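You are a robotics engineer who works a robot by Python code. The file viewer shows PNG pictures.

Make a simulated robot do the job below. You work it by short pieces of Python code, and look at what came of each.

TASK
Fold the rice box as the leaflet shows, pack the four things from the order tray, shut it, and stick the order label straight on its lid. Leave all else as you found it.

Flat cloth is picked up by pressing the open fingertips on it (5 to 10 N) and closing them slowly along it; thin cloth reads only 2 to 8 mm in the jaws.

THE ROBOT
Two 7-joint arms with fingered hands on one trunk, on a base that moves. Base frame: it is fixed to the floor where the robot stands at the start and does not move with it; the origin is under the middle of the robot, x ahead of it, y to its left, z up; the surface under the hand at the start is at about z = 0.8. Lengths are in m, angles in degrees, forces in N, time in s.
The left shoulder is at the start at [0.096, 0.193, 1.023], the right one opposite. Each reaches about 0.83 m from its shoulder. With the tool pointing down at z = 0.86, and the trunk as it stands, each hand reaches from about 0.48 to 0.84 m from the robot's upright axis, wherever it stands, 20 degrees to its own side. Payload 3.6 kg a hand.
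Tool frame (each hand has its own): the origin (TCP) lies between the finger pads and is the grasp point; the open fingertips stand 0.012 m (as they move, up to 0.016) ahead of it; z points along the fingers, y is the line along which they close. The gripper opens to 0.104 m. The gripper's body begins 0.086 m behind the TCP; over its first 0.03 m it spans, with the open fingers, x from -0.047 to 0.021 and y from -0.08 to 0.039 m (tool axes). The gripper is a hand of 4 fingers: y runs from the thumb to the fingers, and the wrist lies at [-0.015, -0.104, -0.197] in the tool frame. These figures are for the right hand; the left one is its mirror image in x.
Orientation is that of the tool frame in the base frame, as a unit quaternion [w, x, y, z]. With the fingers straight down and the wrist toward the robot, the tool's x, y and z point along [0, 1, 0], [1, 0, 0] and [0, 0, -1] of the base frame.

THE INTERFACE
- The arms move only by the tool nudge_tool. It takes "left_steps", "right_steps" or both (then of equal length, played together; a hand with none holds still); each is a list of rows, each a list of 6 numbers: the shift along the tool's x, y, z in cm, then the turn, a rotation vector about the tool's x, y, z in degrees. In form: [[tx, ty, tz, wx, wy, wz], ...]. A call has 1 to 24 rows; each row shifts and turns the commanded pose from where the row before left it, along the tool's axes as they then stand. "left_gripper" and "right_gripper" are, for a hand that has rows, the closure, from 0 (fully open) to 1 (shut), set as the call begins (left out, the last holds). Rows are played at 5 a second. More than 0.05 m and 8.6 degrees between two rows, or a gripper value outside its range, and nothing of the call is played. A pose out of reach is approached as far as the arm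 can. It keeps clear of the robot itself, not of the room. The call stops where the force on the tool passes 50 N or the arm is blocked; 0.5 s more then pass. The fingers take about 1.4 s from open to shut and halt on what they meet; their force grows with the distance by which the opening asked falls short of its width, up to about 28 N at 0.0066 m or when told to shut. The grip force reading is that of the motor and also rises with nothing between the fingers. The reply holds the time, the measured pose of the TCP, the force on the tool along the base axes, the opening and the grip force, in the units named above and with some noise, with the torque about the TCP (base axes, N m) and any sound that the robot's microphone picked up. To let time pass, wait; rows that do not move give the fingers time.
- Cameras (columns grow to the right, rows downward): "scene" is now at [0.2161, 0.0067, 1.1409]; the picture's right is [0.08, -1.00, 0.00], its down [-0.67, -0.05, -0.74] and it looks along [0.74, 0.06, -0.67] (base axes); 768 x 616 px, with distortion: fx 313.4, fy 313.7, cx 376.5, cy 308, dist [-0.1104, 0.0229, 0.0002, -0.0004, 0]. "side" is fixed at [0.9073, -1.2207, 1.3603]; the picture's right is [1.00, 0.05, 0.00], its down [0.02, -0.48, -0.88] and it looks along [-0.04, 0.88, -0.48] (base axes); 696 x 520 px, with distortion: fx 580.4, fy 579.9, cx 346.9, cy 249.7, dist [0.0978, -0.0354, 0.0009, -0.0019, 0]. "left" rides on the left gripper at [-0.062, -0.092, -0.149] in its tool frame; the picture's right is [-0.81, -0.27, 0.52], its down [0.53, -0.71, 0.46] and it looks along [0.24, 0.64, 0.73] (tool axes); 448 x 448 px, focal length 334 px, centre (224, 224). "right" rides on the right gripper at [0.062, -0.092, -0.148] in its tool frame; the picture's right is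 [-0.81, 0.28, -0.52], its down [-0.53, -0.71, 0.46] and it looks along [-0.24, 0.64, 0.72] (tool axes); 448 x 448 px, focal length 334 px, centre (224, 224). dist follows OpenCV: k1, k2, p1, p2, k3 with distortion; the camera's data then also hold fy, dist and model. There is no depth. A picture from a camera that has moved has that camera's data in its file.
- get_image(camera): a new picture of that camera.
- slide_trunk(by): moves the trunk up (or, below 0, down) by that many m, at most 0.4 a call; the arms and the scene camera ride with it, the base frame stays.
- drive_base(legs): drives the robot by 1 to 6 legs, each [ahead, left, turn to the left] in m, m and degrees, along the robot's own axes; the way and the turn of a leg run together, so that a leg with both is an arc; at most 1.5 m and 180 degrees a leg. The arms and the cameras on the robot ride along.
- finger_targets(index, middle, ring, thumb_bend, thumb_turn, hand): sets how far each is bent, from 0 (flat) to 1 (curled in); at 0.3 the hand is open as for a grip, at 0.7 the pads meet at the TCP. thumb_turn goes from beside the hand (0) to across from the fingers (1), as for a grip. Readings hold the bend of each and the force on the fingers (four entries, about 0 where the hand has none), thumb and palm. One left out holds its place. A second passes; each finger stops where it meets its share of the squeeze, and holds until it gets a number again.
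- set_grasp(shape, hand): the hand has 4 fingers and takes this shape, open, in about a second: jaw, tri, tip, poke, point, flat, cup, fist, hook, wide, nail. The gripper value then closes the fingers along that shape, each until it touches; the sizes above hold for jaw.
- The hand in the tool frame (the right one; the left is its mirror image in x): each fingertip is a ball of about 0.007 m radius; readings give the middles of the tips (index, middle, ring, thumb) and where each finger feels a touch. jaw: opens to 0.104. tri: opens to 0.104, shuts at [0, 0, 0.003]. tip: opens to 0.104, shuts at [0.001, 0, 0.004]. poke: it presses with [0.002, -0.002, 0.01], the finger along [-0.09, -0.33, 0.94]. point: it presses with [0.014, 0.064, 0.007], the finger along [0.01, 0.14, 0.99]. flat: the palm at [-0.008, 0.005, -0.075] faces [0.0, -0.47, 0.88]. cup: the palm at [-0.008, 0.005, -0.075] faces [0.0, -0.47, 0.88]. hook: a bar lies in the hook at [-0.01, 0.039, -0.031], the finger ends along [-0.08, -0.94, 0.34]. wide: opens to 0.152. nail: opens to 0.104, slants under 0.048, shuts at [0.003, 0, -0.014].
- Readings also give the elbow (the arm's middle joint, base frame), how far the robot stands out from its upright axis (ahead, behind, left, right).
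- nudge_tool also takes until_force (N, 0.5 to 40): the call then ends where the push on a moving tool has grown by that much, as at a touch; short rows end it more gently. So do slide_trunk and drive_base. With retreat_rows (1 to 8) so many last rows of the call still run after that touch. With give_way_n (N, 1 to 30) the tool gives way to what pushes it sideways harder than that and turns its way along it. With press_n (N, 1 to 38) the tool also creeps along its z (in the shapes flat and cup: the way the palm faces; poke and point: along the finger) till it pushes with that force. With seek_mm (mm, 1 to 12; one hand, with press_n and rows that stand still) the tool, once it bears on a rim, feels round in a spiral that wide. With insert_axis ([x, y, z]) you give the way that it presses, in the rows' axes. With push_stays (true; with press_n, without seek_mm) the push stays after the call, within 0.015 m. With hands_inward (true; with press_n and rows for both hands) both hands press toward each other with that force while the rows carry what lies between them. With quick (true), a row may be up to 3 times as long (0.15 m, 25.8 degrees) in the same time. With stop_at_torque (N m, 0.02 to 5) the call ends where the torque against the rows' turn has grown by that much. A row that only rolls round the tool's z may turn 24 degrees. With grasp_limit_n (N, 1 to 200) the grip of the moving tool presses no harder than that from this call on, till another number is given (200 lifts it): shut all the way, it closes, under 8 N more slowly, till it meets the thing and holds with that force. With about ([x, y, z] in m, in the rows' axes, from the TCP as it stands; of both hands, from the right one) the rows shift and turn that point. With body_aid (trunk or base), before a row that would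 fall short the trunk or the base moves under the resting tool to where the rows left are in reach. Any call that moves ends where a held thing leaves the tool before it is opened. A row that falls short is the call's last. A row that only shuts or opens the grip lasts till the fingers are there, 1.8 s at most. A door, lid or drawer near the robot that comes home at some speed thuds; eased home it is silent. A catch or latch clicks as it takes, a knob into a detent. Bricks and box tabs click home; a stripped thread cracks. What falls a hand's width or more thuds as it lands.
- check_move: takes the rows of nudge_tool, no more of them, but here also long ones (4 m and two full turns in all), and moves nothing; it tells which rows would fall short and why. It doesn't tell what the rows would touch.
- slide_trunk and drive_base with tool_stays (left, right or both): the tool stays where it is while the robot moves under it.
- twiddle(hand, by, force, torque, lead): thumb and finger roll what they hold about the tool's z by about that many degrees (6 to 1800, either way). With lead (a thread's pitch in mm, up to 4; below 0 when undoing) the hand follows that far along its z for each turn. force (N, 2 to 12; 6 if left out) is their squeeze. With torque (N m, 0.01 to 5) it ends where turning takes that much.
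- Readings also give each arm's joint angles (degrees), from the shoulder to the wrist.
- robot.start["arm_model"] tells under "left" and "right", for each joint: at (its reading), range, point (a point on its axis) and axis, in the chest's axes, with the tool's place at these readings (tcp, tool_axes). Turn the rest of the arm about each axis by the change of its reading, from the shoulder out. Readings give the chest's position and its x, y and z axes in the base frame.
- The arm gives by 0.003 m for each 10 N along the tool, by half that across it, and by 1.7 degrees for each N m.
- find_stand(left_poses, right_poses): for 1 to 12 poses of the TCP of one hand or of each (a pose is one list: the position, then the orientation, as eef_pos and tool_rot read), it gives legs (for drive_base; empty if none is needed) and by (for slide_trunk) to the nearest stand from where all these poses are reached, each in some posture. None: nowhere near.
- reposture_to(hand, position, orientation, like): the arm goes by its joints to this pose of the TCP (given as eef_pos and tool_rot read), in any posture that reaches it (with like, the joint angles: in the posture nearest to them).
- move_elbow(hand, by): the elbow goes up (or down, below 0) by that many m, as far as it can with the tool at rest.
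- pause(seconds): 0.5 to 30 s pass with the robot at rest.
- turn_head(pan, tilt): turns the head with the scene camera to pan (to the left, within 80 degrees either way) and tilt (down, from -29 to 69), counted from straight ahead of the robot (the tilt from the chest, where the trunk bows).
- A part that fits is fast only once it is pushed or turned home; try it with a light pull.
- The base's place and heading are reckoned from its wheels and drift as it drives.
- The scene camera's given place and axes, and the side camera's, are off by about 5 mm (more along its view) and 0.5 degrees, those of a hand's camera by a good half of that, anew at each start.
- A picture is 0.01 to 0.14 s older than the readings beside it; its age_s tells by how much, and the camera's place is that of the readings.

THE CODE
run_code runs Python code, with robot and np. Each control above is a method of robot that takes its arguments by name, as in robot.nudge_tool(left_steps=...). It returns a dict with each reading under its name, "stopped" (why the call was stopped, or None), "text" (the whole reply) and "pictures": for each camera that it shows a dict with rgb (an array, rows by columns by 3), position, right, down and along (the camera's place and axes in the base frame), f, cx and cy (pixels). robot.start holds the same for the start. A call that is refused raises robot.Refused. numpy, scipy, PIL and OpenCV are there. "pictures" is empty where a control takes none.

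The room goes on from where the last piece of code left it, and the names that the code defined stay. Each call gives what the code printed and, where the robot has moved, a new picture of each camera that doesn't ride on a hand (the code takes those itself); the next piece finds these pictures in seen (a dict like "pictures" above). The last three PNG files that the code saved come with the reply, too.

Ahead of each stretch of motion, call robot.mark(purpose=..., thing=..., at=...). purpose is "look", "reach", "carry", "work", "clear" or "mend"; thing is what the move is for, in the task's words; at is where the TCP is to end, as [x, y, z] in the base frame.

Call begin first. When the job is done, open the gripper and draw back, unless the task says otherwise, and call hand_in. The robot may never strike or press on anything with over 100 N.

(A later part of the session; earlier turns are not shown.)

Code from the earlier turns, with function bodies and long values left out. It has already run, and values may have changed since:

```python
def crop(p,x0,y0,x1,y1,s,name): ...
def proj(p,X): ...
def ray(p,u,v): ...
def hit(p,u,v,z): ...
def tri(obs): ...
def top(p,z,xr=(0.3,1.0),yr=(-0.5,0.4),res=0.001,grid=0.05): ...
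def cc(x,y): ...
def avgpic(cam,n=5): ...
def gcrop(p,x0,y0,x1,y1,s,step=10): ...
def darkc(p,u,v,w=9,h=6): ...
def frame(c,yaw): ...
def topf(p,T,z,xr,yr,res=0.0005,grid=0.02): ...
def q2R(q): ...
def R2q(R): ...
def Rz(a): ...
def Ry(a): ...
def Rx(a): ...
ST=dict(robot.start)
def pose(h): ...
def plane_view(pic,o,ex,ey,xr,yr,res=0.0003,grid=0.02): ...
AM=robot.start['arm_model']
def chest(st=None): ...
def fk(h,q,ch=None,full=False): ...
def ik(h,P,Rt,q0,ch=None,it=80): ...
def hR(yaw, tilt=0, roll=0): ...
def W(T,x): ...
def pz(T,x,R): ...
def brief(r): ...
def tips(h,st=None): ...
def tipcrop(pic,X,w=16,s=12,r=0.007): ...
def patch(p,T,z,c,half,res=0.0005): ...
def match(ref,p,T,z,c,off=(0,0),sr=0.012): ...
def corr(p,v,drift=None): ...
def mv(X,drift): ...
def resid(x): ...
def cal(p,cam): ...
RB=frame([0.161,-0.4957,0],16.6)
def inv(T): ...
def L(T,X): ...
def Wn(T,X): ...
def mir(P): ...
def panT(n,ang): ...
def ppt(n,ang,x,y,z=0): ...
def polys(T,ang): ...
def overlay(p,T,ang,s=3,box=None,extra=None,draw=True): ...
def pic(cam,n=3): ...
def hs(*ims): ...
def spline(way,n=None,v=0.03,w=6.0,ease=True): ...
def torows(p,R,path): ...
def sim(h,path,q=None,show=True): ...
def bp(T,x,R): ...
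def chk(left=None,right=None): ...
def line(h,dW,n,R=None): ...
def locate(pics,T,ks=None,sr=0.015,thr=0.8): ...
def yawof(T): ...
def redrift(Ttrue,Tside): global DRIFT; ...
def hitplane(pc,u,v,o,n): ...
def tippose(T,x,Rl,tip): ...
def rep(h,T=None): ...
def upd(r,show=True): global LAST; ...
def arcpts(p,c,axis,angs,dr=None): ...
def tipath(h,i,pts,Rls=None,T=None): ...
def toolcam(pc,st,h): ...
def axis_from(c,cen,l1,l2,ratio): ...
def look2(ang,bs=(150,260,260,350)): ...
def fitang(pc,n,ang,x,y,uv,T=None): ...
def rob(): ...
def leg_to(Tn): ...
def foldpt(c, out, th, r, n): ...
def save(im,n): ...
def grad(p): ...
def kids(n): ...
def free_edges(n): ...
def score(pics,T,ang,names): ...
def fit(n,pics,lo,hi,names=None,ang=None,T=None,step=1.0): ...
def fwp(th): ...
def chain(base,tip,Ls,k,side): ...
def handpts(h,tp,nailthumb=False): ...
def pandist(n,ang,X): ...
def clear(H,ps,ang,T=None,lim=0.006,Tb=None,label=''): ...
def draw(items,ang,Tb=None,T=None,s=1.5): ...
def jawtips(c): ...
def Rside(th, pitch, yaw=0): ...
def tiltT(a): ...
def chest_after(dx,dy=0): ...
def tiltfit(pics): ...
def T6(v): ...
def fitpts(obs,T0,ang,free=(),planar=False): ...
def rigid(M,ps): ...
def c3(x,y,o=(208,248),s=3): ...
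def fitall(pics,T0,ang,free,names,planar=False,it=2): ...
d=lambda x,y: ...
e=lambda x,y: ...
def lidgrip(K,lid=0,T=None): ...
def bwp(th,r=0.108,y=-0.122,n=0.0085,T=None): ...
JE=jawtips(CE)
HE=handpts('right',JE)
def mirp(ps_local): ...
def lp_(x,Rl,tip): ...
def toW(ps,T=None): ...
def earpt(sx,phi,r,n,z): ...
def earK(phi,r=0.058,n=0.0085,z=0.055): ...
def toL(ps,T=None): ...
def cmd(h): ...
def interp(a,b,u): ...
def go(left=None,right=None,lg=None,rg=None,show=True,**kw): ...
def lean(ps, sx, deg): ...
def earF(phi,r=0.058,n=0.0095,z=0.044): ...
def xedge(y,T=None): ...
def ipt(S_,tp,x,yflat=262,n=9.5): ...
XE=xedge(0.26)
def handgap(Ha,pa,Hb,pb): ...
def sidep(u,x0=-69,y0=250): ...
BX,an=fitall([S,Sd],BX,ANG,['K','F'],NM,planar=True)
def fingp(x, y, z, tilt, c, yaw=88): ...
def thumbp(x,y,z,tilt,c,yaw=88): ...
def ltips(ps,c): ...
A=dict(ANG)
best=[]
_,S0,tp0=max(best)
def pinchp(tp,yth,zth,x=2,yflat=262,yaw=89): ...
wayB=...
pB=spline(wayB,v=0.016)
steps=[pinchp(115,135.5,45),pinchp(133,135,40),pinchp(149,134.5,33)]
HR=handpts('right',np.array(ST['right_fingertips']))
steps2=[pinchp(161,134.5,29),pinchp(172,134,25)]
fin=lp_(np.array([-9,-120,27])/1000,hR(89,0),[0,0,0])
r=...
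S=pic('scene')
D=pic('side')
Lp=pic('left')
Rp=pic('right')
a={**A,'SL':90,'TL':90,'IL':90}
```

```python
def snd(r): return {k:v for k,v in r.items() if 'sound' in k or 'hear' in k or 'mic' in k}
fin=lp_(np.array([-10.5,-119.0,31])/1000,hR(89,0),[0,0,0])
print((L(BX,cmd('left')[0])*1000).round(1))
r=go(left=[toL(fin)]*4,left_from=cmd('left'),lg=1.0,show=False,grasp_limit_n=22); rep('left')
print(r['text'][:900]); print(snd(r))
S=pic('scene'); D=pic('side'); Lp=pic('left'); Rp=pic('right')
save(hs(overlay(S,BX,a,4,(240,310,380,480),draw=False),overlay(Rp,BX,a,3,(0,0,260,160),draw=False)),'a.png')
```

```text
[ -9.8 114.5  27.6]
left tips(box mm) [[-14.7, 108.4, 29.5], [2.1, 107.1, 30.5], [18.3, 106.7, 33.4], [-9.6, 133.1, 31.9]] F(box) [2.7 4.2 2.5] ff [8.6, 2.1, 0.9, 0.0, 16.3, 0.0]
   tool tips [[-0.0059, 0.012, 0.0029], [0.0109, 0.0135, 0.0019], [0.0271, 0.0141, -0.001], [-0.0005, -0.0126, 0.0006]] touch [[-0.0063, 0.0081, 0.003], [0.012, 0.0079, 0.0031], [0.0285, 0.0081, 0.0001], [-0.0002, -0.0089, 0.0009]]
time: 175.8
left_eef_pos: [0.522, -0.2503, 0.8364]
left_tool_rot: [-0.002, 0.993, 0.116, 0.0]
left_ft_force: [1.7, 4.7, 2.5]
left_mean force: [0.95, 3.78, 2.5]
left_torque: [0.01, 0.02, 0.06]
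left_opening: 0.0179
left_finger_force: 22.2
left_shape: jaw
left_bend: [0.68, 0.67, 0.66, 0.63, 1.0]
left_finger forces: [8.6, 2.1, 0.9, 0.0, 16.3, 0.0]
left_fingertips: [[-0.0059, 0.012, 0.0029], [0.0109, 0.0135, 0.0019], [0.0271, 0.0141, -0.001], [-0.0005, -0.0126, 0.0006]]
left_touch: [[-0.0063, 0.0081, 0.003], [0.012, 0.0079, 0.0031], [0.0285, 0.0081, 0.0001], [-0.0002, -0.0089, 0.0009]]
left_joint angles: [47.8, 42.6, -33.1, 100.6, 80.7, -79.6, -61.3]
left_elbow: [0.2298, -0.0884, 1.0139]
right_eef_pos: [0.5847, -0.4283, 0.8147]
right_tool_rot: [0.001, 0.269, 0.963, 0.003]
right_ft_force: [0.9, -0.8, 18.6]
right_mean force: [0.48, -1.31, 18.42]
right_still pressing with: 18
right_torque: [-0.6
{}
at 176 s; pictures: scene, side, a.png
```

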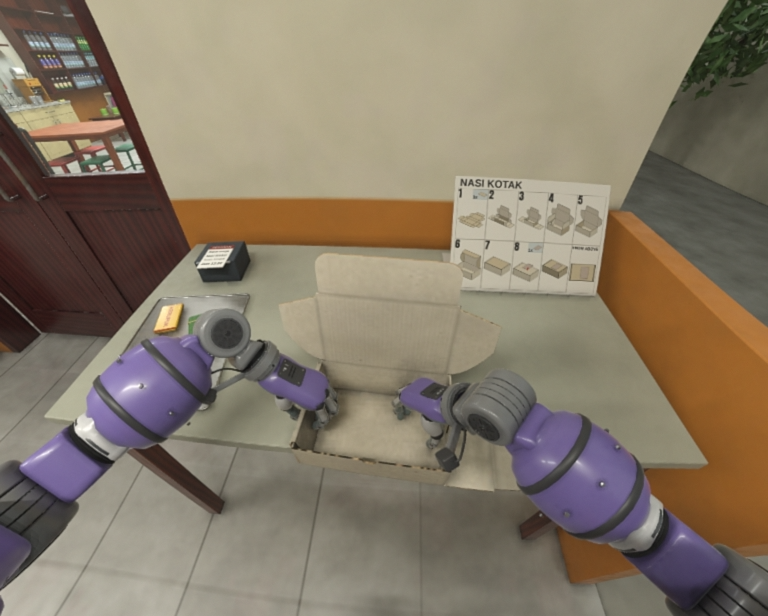

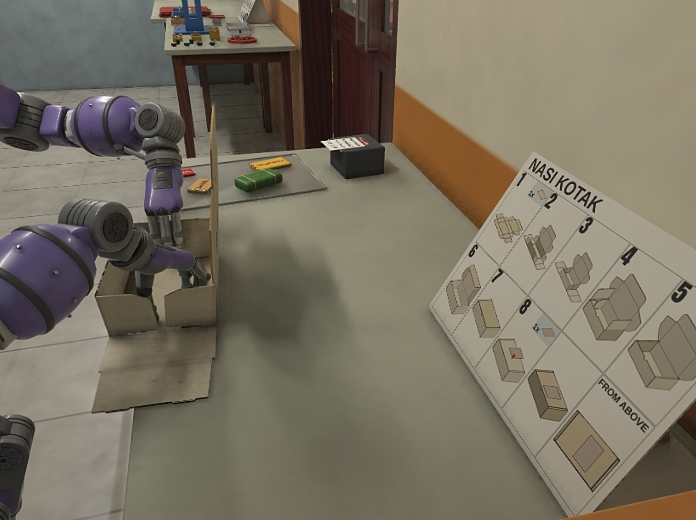

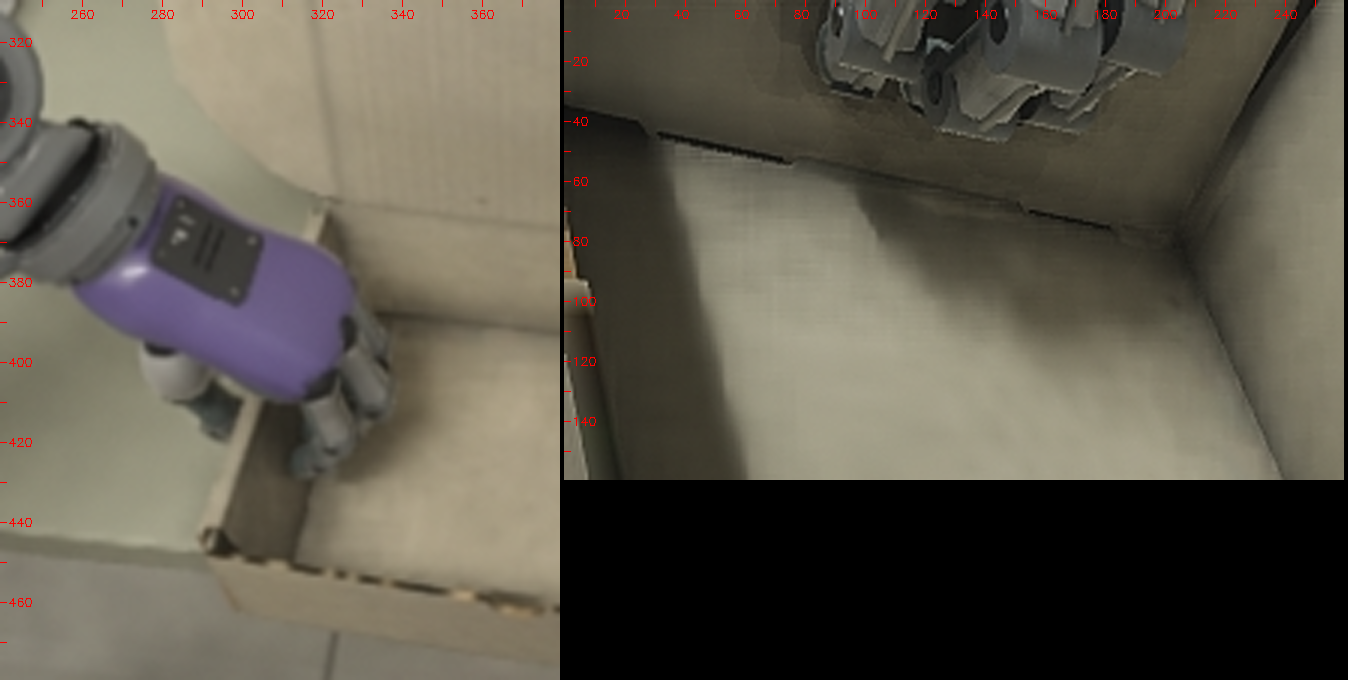

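```python
print(r['text'][900:]); print(list(r.keys()))
fin=lp_(np.array([-10.5,-121.5,32])/1000,hR(89,0),[0,0,0])
r=go(left=[toL(fin)]*4,left_from=cmd('left'),lg=1.0,show=False,grasp_limit_n=200); rep('left')
print(r['text'])
Rp=pic('right')
save(overlay(Rp,BX,a,4,(0,0,260,160),draw=False),'a.png')
```

```text
3, 0.45, 0.04]
right_opening: 0.057
right_finger_force: 0.1
right_shape: jaw
right_bend: [0.48, 0.49, 0.48, 0.48, 1.0]
right_finger forces: [0.0, 0.0, 0.0, 0.0, 18.1, 0.1]
right_fingertips: [[0.0059, 0.0353, 0.0036], [-0.011, 0.0352, 0.0033], [-0.0274, 0.0355, 0.0013], [-0.0001, -0.037, 0.0024]]
right_touch: [-, -, -, [0.0037, -0.0408, 0.0108]]
right_joint angles: [43.3, 29.3, -45.4, 113.1, 30.1, -67.2, 9.2]
right_elbow: [0.4179, -0.7822, 0.9651]
left joints allow a turn about the tool's z of: [150.0, -190.0]
trunk travel left (down, up): [-0.451, 0.085]
robot x, y, heading: [0.1665, -0.5156, 15.9]
stands out: [0.501, 0.26, 0.471, 0.401]
chest position: [0.1993, -0.5032, 1.2291]
chest axes: [[0.8856, 0.2485, -0.3923], [-0.2703, 0.9628, -0.0003], [0.3776, 0.1063, 0.9198]]
head pan, tilt: [4.5, 42.0]
['stopped', 'text', 'time', 'left_eef_pos', 'left_tool_rot', 'left_ft_force', 'left_mean force', 'left_torque', 'left_opening', 'left_finger_force', 'left_shape', 'left_bend', 'left_finger forces', 'left_fingertips', 'left_touch', 'left_joint angles', 'left_elbow', 'right_eef_pos', 'right_tool_rot', 'right_ft_force', 'right_mean force', 'right_still pressing with', 'right_torque', 'right_opening', 'right_finger_force', 'right_shape', 'right_bend', 'right_finger forces', 'right_fingertips', 'right_touch', 'right_joint angles', 'right_elbow', "left joints allow a turn about the tool's z of", 'trunk travel left (down, up)', 'robot x, y, heading', 'stands out', 'chest position',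 'chest axes', 'head pan, tilt', 'pictures']
left tips(box mm) [[-17.8, 112.2, 28.5], [-0.3, 109.9, 30.1], [16.4, 110.1, 33.2], [-11.7, 129.7, 30.5]] F(box) [1.4 3.1 1.4] ff [12.1, 4.8, 1.6, 0.0, 21.4, 0.1]
   tool tips [[-0.0069, 0.0087, 0.0032], [0.0105, 0.0114, 0.0016], [0.0272, 0.0116, -0.0014], [-0.0004, -0.0087, 0.0011]] touch [[-0.0062, 0.005, 0.0027], [0.0111, 0.006, 0.0026], [0.027, 0.0065, -0.0007], [-0.0017, -0.0034, 0.001]]
time: 177.3
left_eef_pos: [0.5198, -0.2502, 0.8356]
left_tool_rot: [0.001, 0.992, 0.122, 0.002]
left_ft_force: [0.7, 3.3, 1.4]
left_mean force: [0.84, 3.77, 0.91]
left_torque: [-0.02, 0.0, -0.02]
left_opening: 0.0114
left_finger_force: 27.9
left_shape: jaw
left_bend: [0.7, 0.69, 0.68, 0.66, 1.0]
left_finger forces: [12.1, 4.8, 1.6, 0.0, 21.4, 0.1]
left_fingertips: [[-0.0069, 0.0087, 0.0032], [0.0105, 0.0114, 0.0016], [0.0272, 0.0116, -0.0014], [-0.0004, -0.0087, 0.0011]]
left_touch: [[-0.0062, 0.005, 0.0027], [0.0111, 0.006, 0.0026], [0.027, 0.0065, -0.0007], [-0.0017, -0.0034, 0.001]]
left_joint angles: [47.1, 43.1, -32.6, 101.0, 80.9, -79.0, -61.3]
left_elbow: [0.2273, -0.0856, 1.0122]
right_eef_pos: [0.5847, -0.4266, 0.814]
right_tool_rot: [0.002, 0.269, 0.963, 0.003]
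right_ft_force: [0.2, -0.8, 17.8]
right_mean force: [0.38, -1.75, 17.9]
right_still pressing with: 18
right_torque: [-0.61, 0.43, 0.01]
right_opening: 0.0575
right_finger_force: 0.0
right_shape: jaw
right_bend: [0.48, 0.49, 0.48, 0.48, 1.0]
right_finger forces: [0.0, 0.0, 0.1, 0.1, 18.0, 0.1]
right_fingertips: [[0.0059, 0.0353, 0.0036], [-0.011, 0.0352, 0.0033], [-0.0274, 0.0355, 0.0013], [-0.0001, -0.037, 0.0024]]
right_touch: [-, -, -, [0.0044, -0.042, 0.0113]]
right_joint angles: [43.4, 29.3, -45.4, 113.1, 30.1, -67.2, 9.2]
right_elbow: [0.4213, -0.783, 0.9619]
left joints allow a turn about the tool's z of: [150.0, -190.0]
trunk travel left (down, up): [-0.451, 0.085]
robot x, y, heading: [0.1665, -0.5156, 15.9]
stands out: [0.501, 0.26, 0.473, 0.401]
chest position: [0.1996, -0.5038, 1.2294]
chest axes: [[0.8857, 0.2485, -0.3923], [-0.2702, 0.9628, -0.0002], [0.3776, 0.1062, 0.9198]]
head pan, tilt: [4.5, 42.0]
at 177 s; pictures: scene, side, a.png
```

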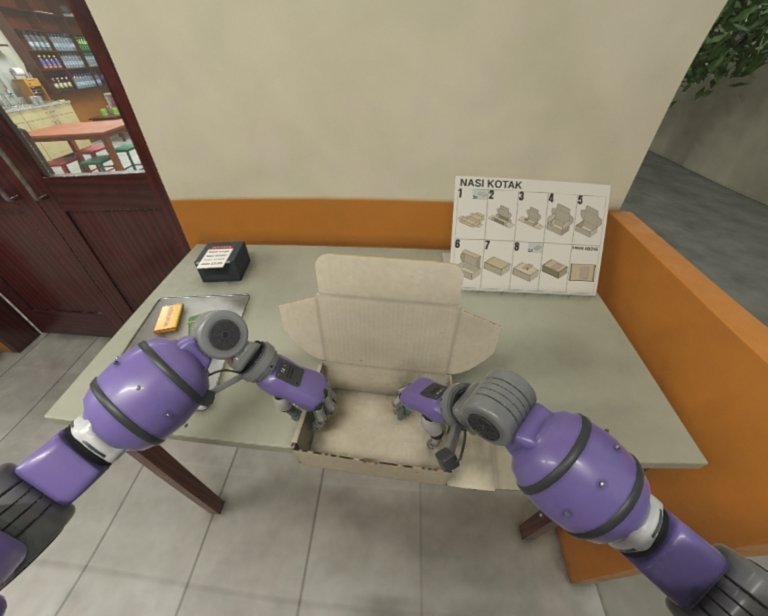

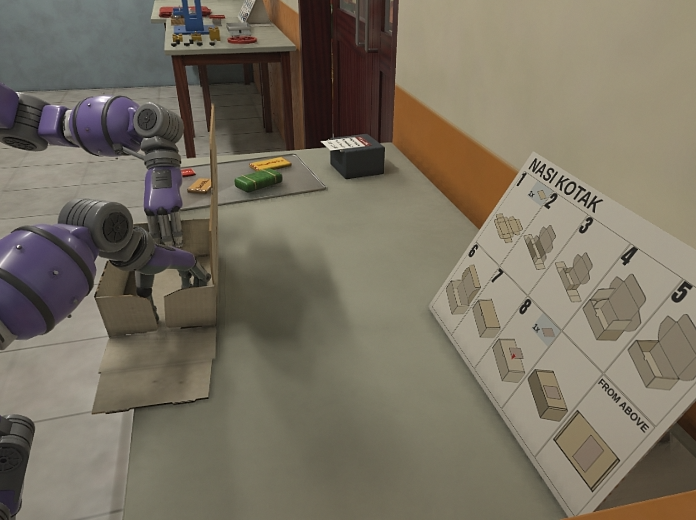

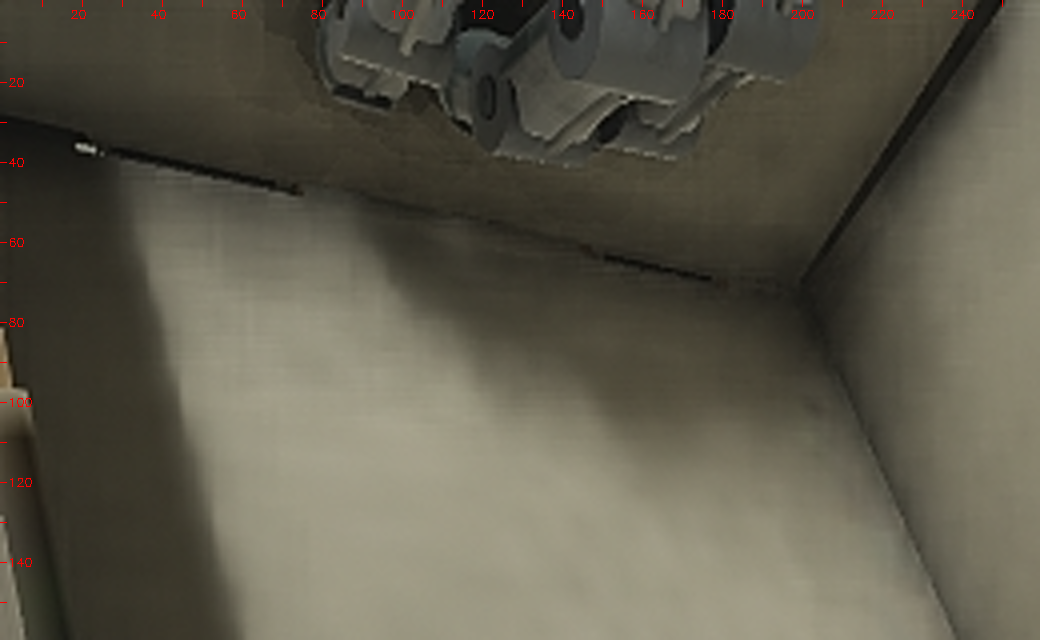

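```python
S=pic('scene',6); D=pic('side',4); Lp=pic('left',4); Rp=pic('right',8)
def enh(im,g=0.6): 
    f=im.astype(np.float32); lo,hi=np.percentile(f,[0.5,99.5]); return (255*np.clip((f-lo)/(hi-lo),0,1)**g).astype(np.uint8)
sl=[W(BX,np.array([x,y,0])/1000) for x in (-57,-27,27,57) for y in (114.5,118.5)]
print(proj(Rp,np.array(sl)).round(1).tolist())
save(np.vstack([enh(gcrop(Rp,0,15,110,65,12)),enh(gcrop(Rp,110,35,220,85,12))]),'a.png')
save(hs(overlay(Lp,BX,a,2,(0,0,448,448)),overlay(S,BX,a,5,(270,340,360,480))),'b.png')
```

```text
[[15.3, 38.1], [14.1, 33.4], [68.2, 49.1], [66.8, 44.7], [143.8, 64.7], [142.3, 60.9], [177.7, 71.8], [176.1, 68.1]]
at 177 s; pictures: a.png, b.png
```

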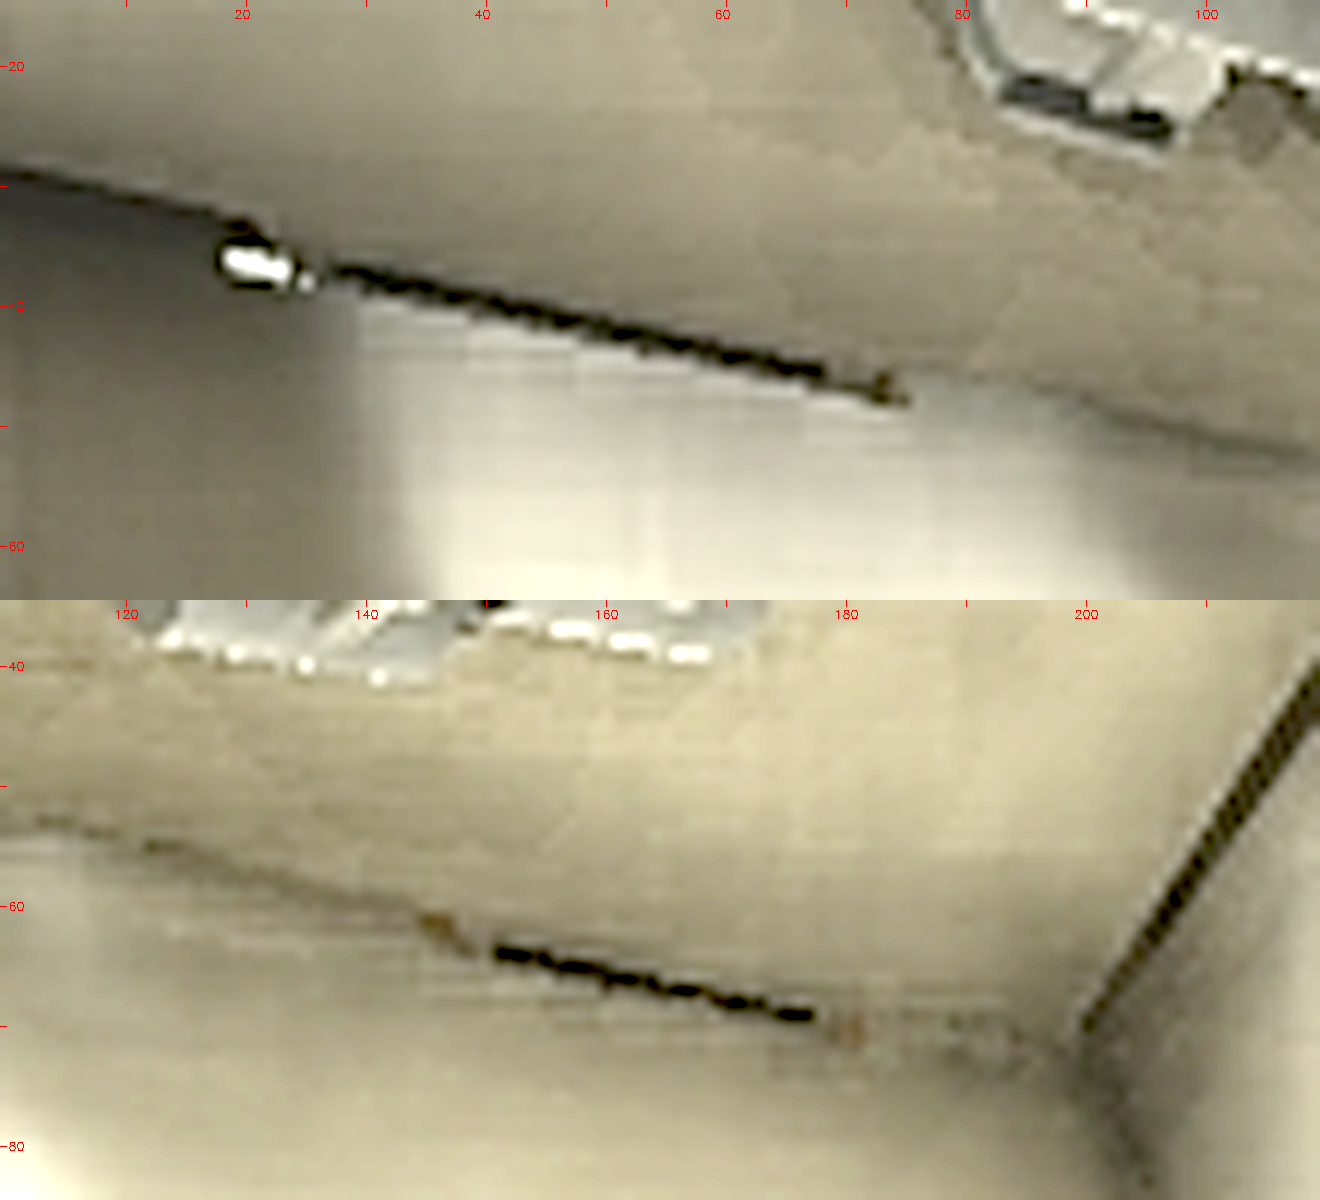

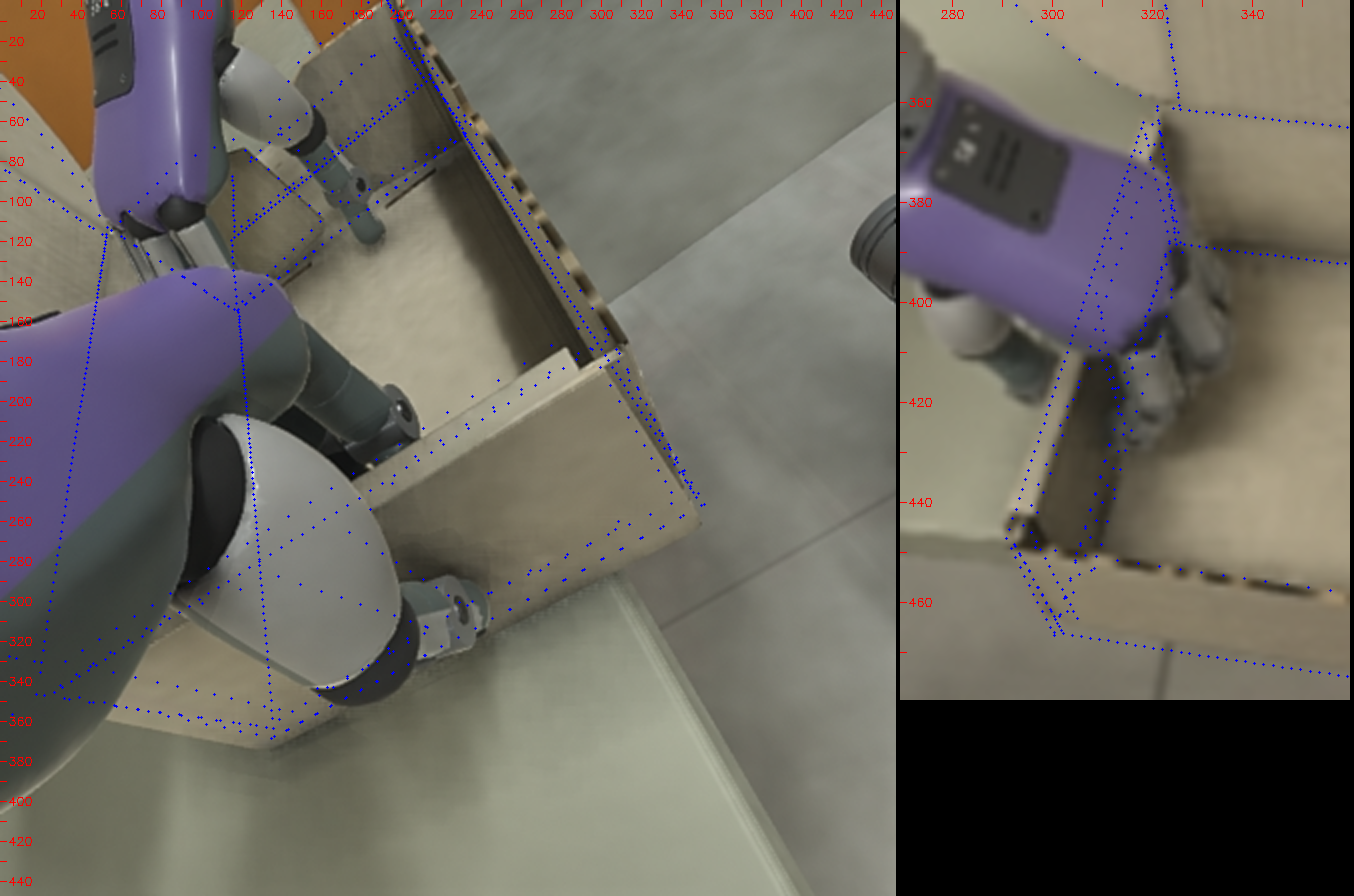

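```python
A={**A,'SL':90,'TL':90,'IL':90}
cH=0.2
holdL=fingp(0,66,7,-5,cH,89)
H=handpts('left',jawtips(cH)); clear(H,toL(holdL),A,lim=0.012); print(ltips(holdL,cH))
pre=fingp(0,66,16,-5,cH,89)
robot.mark(purpose='reach',thing='floor of the rice box, to hold it down',at=toL(holdL)[0].tolist())
p0=pose('left')
r=go(left=[p0,p0,interp(p0,toL(pre),0.25),interp(p0,toL(pre),0.65),toL(pre)],lg=cH); rep('left'); print([l for l in r['text'].split('\n') if ':' not in l or 'sound' in l])
S=pic('scene'); D=pic('side'); Lp=pic('left'); Rp=pic('right')
save(hs(overlay(S,BX,A,4,(240,310,380,480),draw=False),overlay(Rp,BX,A,3,(0,0,260,160),draw=False)),'a.png'); save(overlay(Lp,BX,A,2,(0,0,448,448),draw=False),'b.png')
```

```text
midD-base:0 idxD-base:1 midD-table:3 idxD-table:4 ringD-base:4 ringD-table:7 thenar-SL:8 thenar-TL:9
[[-17.0, -66.0, 8.0], [0.0, -66.0, 7.0], [17.0, -65.0, 11.0], [-13.0, -163.0, 17.0]]
t=180.2 stopped: None | left joints allow a turn about the tool's z of: [150.0, -180.0]
  left [ 0.52  -0.259  0.828] F [-0.1, 0.4, -0.4] open 0.0854 ff [0.0, 0.0, 0.1, 0.1, 0.1, 0.1] q [49, 41, -36, 102, 75, -81, -57]
  right [ 0.585 -0.427  0.814] F [-0.2, -4.0, 17.6] open 0.0567 ff [0.4, 0.0, 0.0, 0.0, 17.5, 0.0] q [43, 29, -45, 113, 30, -67, 9]
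left tips(box mm) [[-18.0, 63.4, 16.6], [-0.4, 64.5, 16.2], [15.9, 64.7, 19.6], [-12.7, 162.8, 25.3]] F(box) [-0.   0.4 -0.4] ff [0.0, 0.0, 0.1, 0.1, 0.1, 0.1]
   tool tips [[-0.0065, 0.0494, 0.0034], [0.0111, 0.0486, 0.0038], [0.0274, 0.0484, 0.0003], [0.0005, -0.0503, 0.003]] touch None
[]
at 180 s; pictures: scene, side, a.png, b.png
```

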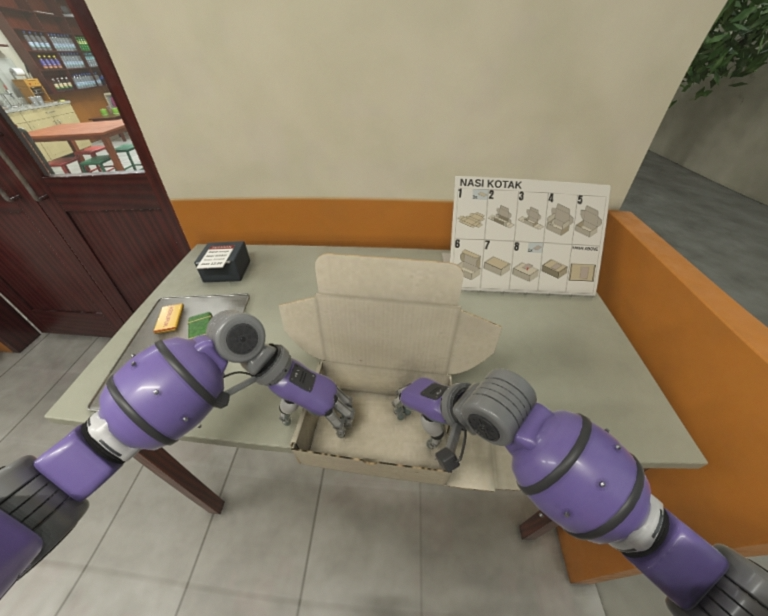

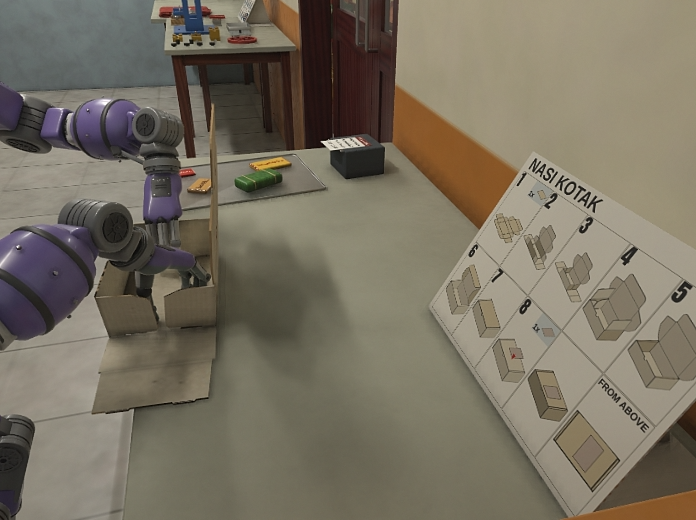

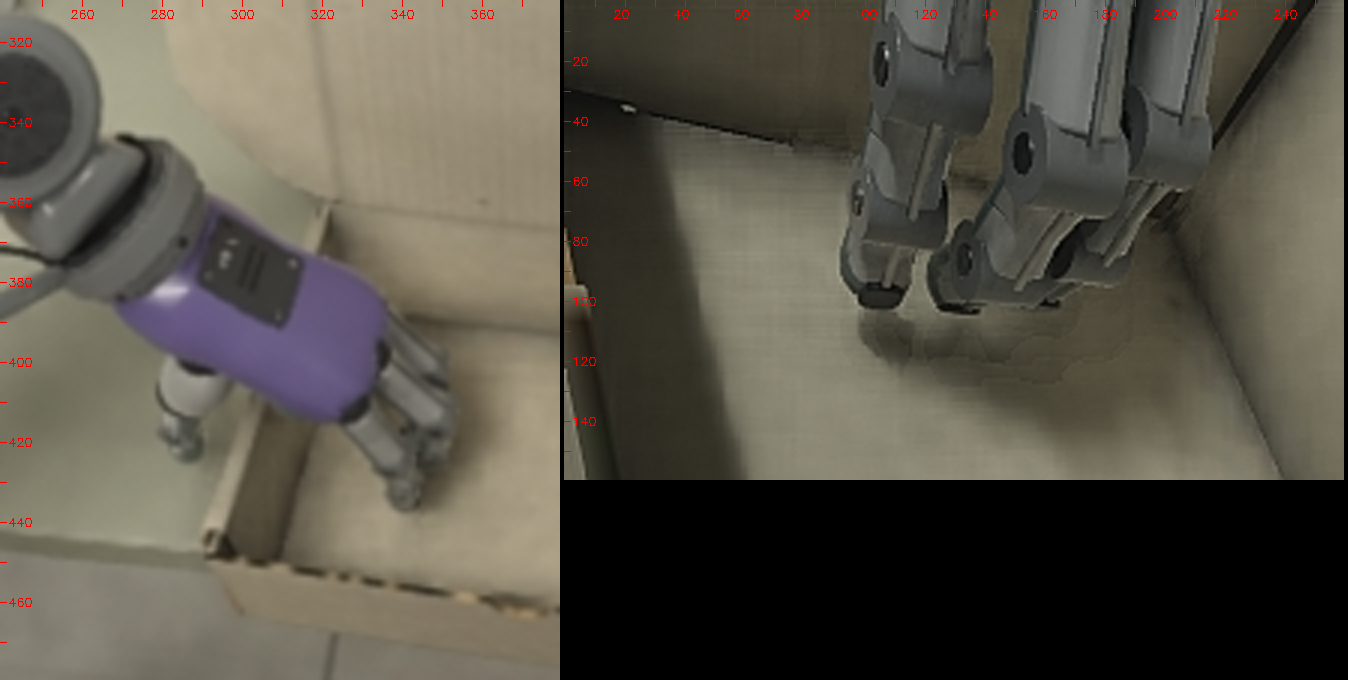

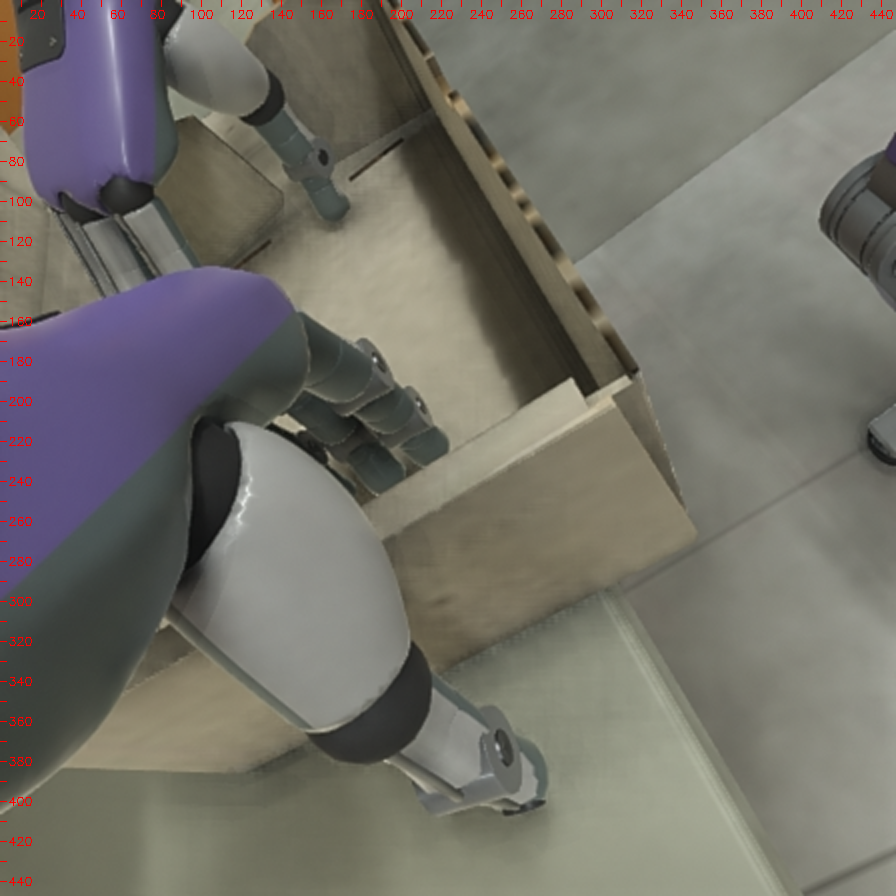

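```python
r=go(left=[toL(fingp(0,66,8,-5,cH,89))],show=False)
r=upd(robot.nudge_tool(left_steps=[[0]*6]*5,press_n=15,push_stays=True)); rep('left'); rep('right')
S=pic('scene'); D=pic('side'); Lp=pic('left'); Rp=pic('right')
A.update(eFR=85,eKR=85)
BX2,A2=fitall([S,D],BX,A,['F','K','lid'],['F','K','lid','tuck','wL','wR','SR','IR'],planar=True)
save(hs(overlay(S,BX2,A2,3,(260,240,600,520)),overlay(D,BX2,A2,3,(70,200,240,430))),'a.png')
print([ (y,round(float(xedge(y/1000))*1000) if abs(xedge(y/1000))<1 else xedge(y)) for y in (-280,-250,-200,0,250)])
print(XE)
```

```text
t=182.2 stopped: None | left joints allow a turn about the tool's z of: [150.0, -190.0]
  left [ 0.522 -0.258  0.817] F [-0.8, 0.8, 13.6] open 0.0817 ff [0.0, 13.7, 0.0, 0.0, 0.0, 0.0] q [48, 41, -36, 101, 75, -78, -60]
  right [ 0.585 -0.428  0.815] F [1.5, -3.7, 18.0] open 0.0574 ff [0.1, 0.0, 0.0, 0.1, 18.0, 0.0] q [43, 29, -45, 113, 30, -67, 9]
left tips(box mm) [[-16.1, 65.5, 7.5], [2.0, 65.4, 6.2], [17.7, 65.5, 9.7], [-10.9, 163.6, 13.4]] F(box) [-0.6  1.  13.6] ff [0.0, 13.7, 0.0, 0.0, 0.0, 0.0]
   tool tips [[-0.0064, 0.0479, 0.0022], [0.0117, 0.0484, 0.0036], [0.0274, 0.0484, 0.0003], [0.0005, -0.0503, 0.003]] touch [None, [0.0085, 0.0483, 0.0109], None, None]
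right tips(box mm) [[33.4, -36.9, 8.0], [45.5, -48.7, 8.3], [57.5, -59.8, 10.4], [-11.7, -92.2, 8.7]] F(box) [ 0.7 -3.9 18. ] ff [0.1, 0.0, 0.0, 0.1, 18.0, 0.0]
   tool tips [[0.0059, 0.0353, 0.0036], [-0.011, 0.0352, 0.0033], [-0.0274, 0.0355, 0.0013], [0.0001, -0.0358, 0.0024]] touch [None, None, None, [0.0039, -0.0416, 0.0117]]
score 13.1 {'F': 85.5, 'K': 85.2, 'lid': 0.7} moved [3.1 0.5 0. ] -0.85
[(-280, -23), (-250, -25), (-200, -29), (0, -42), (250, -59)]
-0.058408078104934626
at 182 s; pictures: scene, side, a.png
```

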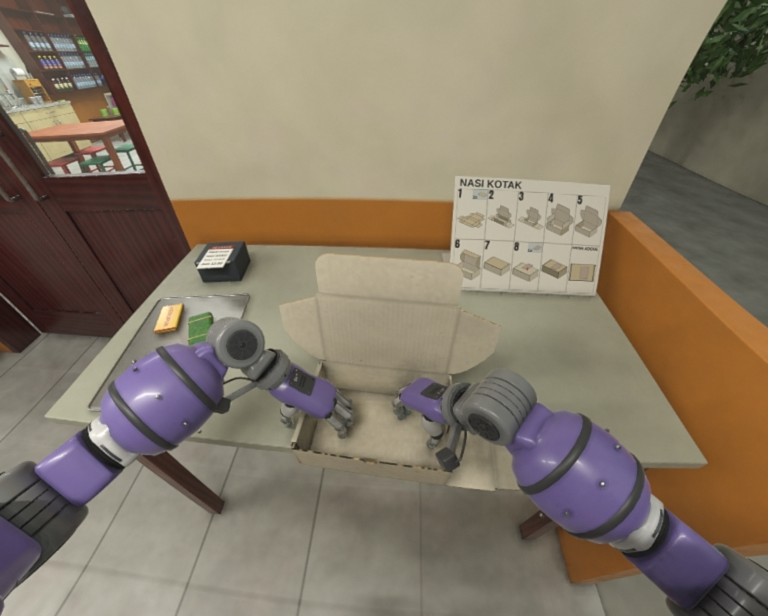

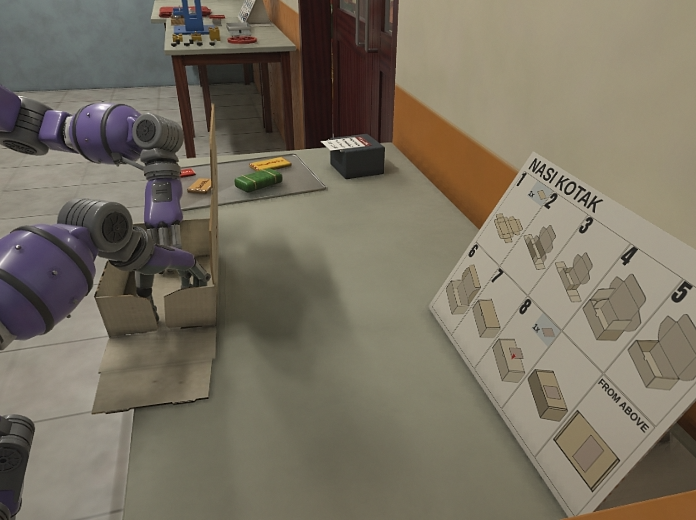

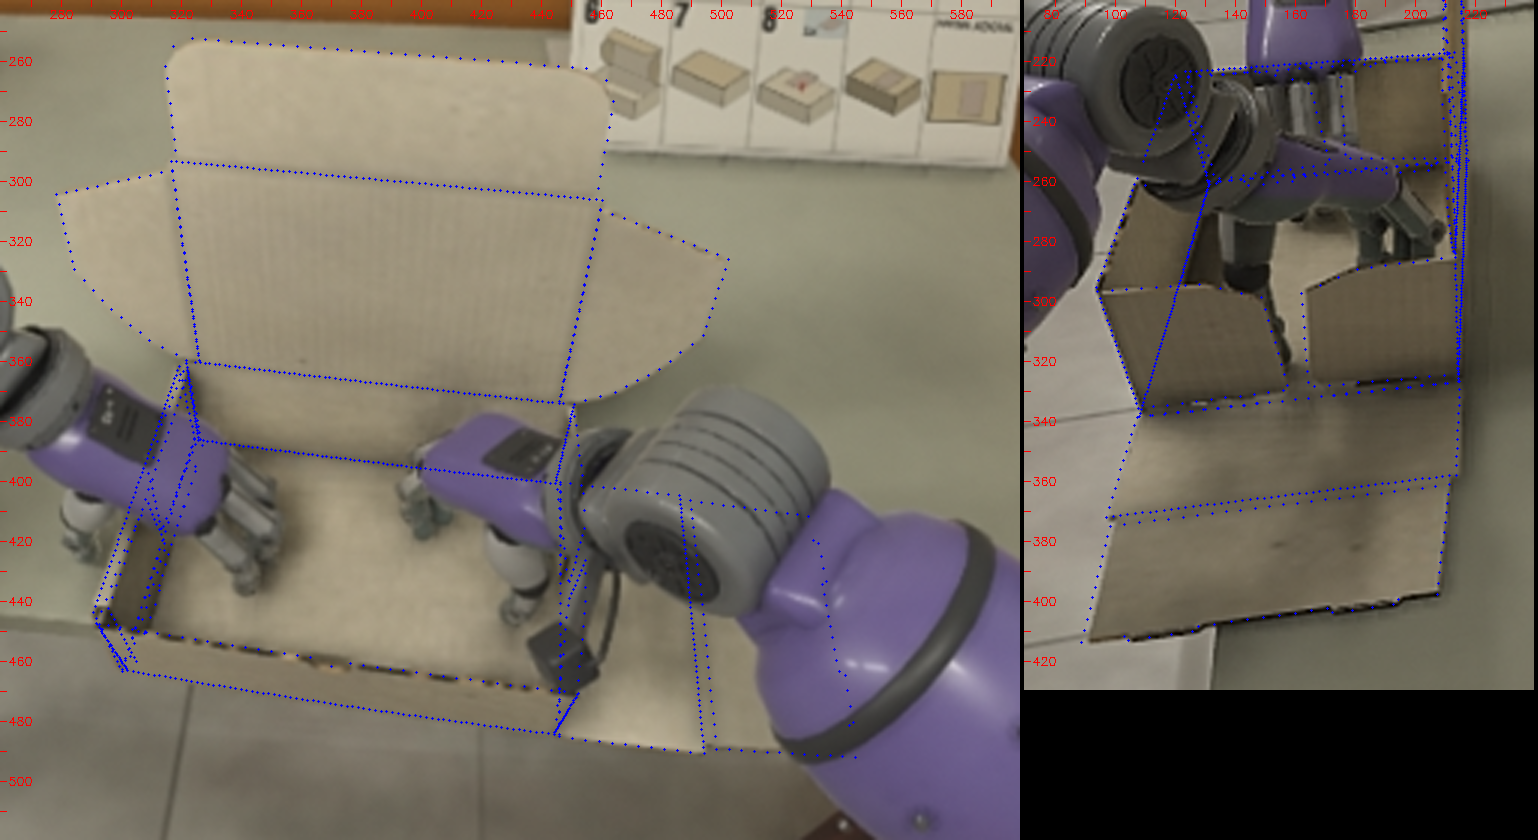

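```python
BX=BX2; A=dict(A2); XE=-0.027
def sidepR(u,x0=-58,y0=255):
    S_=min(u,90); tp=max(u-90,0)
    x=np.interp(u,[0,20,60,190],[x0,x0+4,-35,-22]); yaw=np.interp(u,[0,15,70,190],[42,45,76,85]); tilt=np.interp(u,[0,20,90,190],[60,56,42,25])
    return lp_(ipt(S_,tp,x,np.interp(u,[0,50],[y0,262])),hR(yaw,tilt),JE[3]),{'SR':S_,'TR':tp/2,'IR':tp/2}
pR0=cmd('right'); pm=pose('right')
up=(pm[0]+[0,0,0.05],pm[1]); 
def th(x,y,z,yaw,tilt): return toW(lp_(np.array([x,y,z])/1000,hR(yaw,tilt),JE[3]))
wayR=[pR0,up,th(-22,-108,105,45,8),th(-55,-180,98,44,28),th(-92,-255,35,42,52),th(-97,-268,-12,42,60),th(-75,-262,-15,42,60),th(-58,-255,-14,42,60)]
pR=spline(wayR,v=0.028)
print(len(pR)); q=sim('right',pR)
for ps in pR: clear(HE,ps,A,lim=0.007)
us=[4,10,18,27,37,48,60,72,84,96,110,125,140,155,170,183]
pS=[toW(sidepR(u)[0]) for u in us]
q=sim('right',pS,q)
HLh=handpts('left',np.array(ST['left_fingertips']))
for u,ps in zip(us,pS): clear(HE,ps,{**A,**sidepR(u)[1]},lim=0.005,label=str(u)+' '+str(handgap(HE,ps,HLh,pose('left'))[2]))
chk(right=pR[::2]+pS[::2])
```

```text
17
right worst 0.0 max step 16 end [ -4.  47. -18.  97.  10.  44.  21.]
 
 
 
 
 
 
 
 
 
 
 
 
 
 
 
 thD-IR:3 thP-IR:7
 thP-IR:-6 thD-IR:-3
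right worst 0.0 max step 16 end [  95.   50. -103.  114.  -61.   13.  124.]
4 264 thP-IR:-9 thD-IR:-5
10 263 thP-IR:-8 thD-IR:-4
18 261 thP-IR:-8 thD-IR:-2
27 255 thP-IR:-5 thD-IR:-0
37 247 thD-IR:-0 thP-IR:0
48 236 thD-IR:-0 thP-IR:5
60 220 thD-IR:-1
72 202 thD-IR:-1
84 182 thD-IR:-1
96 163 thD-IR:-2
110 147 thD-IR:-2
125 129 thD-IR:-2
140 111 thD-IR:-3
155 93 thD-IR:-3
170 77 thD-IR:-3
183 64 thD-IR:-3
every row is in reach
right fingertips at the last pose, as now bent (base frame): [[0.537, -0.37, 0.931], [0.554, -0.37, 0.931], [0.571, -0.369, 0.933], [0.548, -0.433, 0.896]]
at 182 s; pictures: scene, side
```

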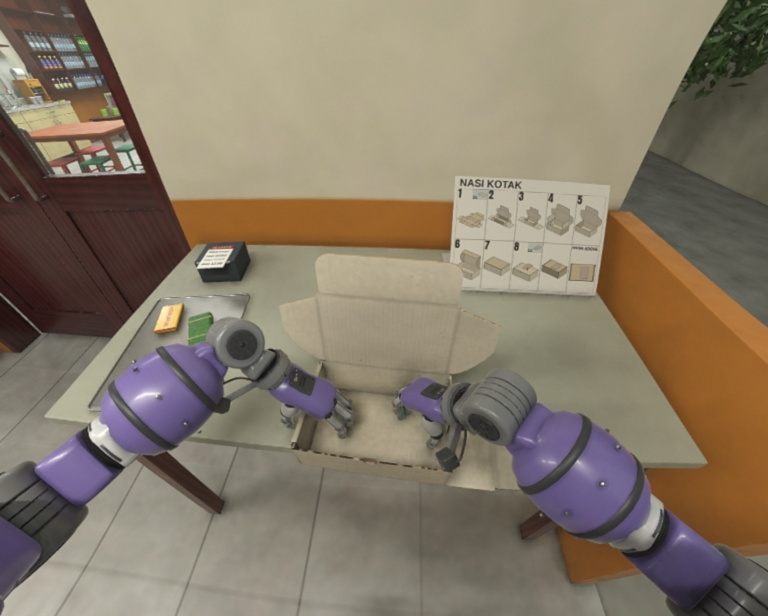

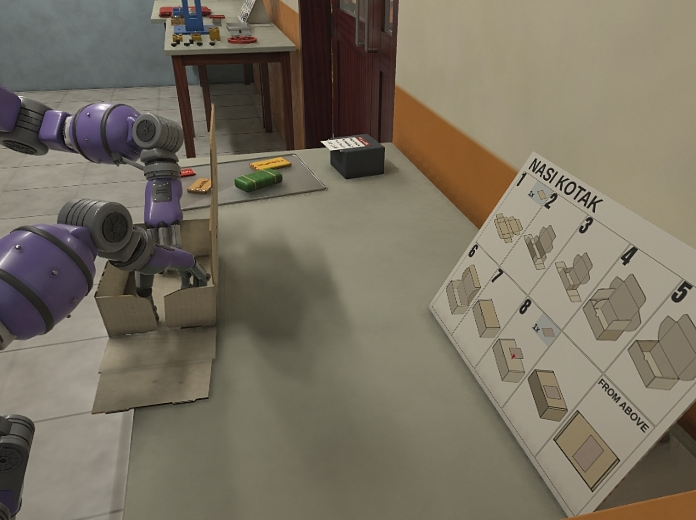

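```python
print(AM['right']['range'])
def simq(h,path,q=None,every=1):
    q=np.array(ST[h+'_joint angles'] if q is None else q)
    for i,(P,R) in enumerate(path):
        q,e,a_=ik(h,P,R,q,it=25); pts=fk(h,q,None,True)[2]
        if i%every==0 or i==len(path)-1: print(i,q.round(),'err %.0f'%(e*1000+a_),'elbow RB',(L(RB,pts[3])*1000).round(),'wrist',(L(RB,pts[5])*1000).round())
    return q
wayR=[pR0,up,th(-22,-108,105,44,8),th(-55,-175,98,40,28),th(-95,-245,35,36,53),th(-100,-258,-10,35,62),th(-82,-254,-14,35,62),toW(sidep(0)[0])]
pR=spline(wayR,v=0.028)
q=simq('right',pR,every=2)
pS=[toW(sidep(u)[0]) for u in us]
q=simq('right',pS,q)
```

```text
[[-66.0, 170.0], [-23.0, 147.0], [-147.0, 147.0], [2.0, 144.0], [-164.0, 164.0], [-115.0, 115.0], [-172.0, 172.0]]
0 [ 44.  30. -45. 115.  30. -68.  10.] err 0 elbow RB [ 166. -351.  968.] wrist [ 354. -139. 1023.]
2 [ 48.  30. -45. 119.  34. -75.  13.] err 0 elbow RB [ 184. -355.  979.] wrist [ 356. -138. 1063.]
4 [ 47.  35. -41. 129.  34. -74.  18.] err 0 elbow RB [ 176. -378.  990.] wrist [ 331. -160. 1098.]
6 [ 33.  46. -34. 137.  28. -57.  21.] err 0 elbow RB [ 109. -427. 1003.] wrist [ 283. -209. 1077.]
8 [  6.  57. -18. 140.  17. -29.  27.] err 0 elbow RB [  18. -467. 1043.] wrist [ 226. -267. 1040.]
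10 [-19.  50.  -3. 133.   6.  -0.  27.] err 0 elbow RB [ -67. -450. 1054.] wrist [ 176. -312.  978.]
12 [-23.  42.  -1. 119.   4.  25.  23.] err 0 elbow RB [-102. -418. 1041.] wrist [ 143. -340.  907.]
14 [-18.  36.  -5. 103.   2.  44.  21.] err 0 elbow RB [ -98. -392. 1012.] wrist [ 128. -354.  835.]
16 [-11.  36.  -8. 100.   2.  42.  22.] err 0 elbow RB [ -74. -390.  996.] wrist [ 159. -349.  830.]
0 [-12.  38.  -7. 103.   2.  40.  23.] err 0 elbow RB [ -75. -398. 1002.] wrist [ 162. -352.  842.]
1 [-13.  40.  -6. 106.   3.  37.  25.] err 0 elbow RB [ -73. -409. 1012.] wrist [ 168. -356.  860.]
2 [-13.  45.  -6. 109.   3.  34.  28.] err 0 elbow RB [ -61. -430. 1025.] wrist [ 183. -364.  884.]
3 [-10.  53.  -8. 112.   4.  33.  33.] err 0 elbow RB [ -34. -459. 1048.] wrist [ 208. -376.  912.]
4 [ -4.  62. -12. 113.   3.  32.  39.] err 0 elbow RB [   1. -483. 1073.] wrist [ 238. -382.  942.]
5 [  9.  69. -22. 114.  -0.  32.  48.] err 0 elbow RB [  40. -499. 1096.] wrist [ 273. -381.  973.]
6 [ 28.  71. -36. 113. -11.  34.  63.] err 0 elbow RB [  78. -501. 1105.] wrist [ 313. -368. 1001.]
7 [ 43.  69. -47. 114. -22.  35.  76.] err 0 elbow RB [ 108. -497. 1105.] wrist [ 341. -346. 1024.]
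8 [ 52.  67. -54. 117. -31.  29.  87.] err 0 elbow RB [ 128. -491. 1105.] wrist [ 347. -314. 1041.]
9 [ 60.  65. -61. 118. -38.  26.  96.] err 0 elbow RB [ 148. -486. 1107.] wrist [ 353. -289. 1051.]
10 [ 67.  63. -68. 119. -45.  23. 103.] err 0 elbow RB [ 166. -480. 1111.] wrist [ 358. -271. 1057.]
11 [ 74.  61. -75. 119. -51.  21. 111.] err 0 elbow RB [ 186. -473. 1116.] wrist [ 364. -252. 1060.]
12 [ 80.  58. -82. 118. -57.  19. 117.] err 0 elbow RB [ 205. -464. 1121.] wrist [ 369. -234. 1060.]
13 [ 84.  55. -88. 116. -61.  18. 122.] err 0 elbow RB [ 223. -454. 1126.] wrist [ 375. -218. 1056.]
14 [ 88.  52. -93. 115. -65.  17. 126.] err 0 elbow RB [ 238. -444. 1130.] wrist [ 379. -205. 1050.]
15 [ 90.  50. -97. 113. -67.  17. 128.] err 0 elbow RB [ 249. -436. 1133.] wrist [ 383. -196. 1043.]
at 182 s; pictures: none, as the robot has not moved
```

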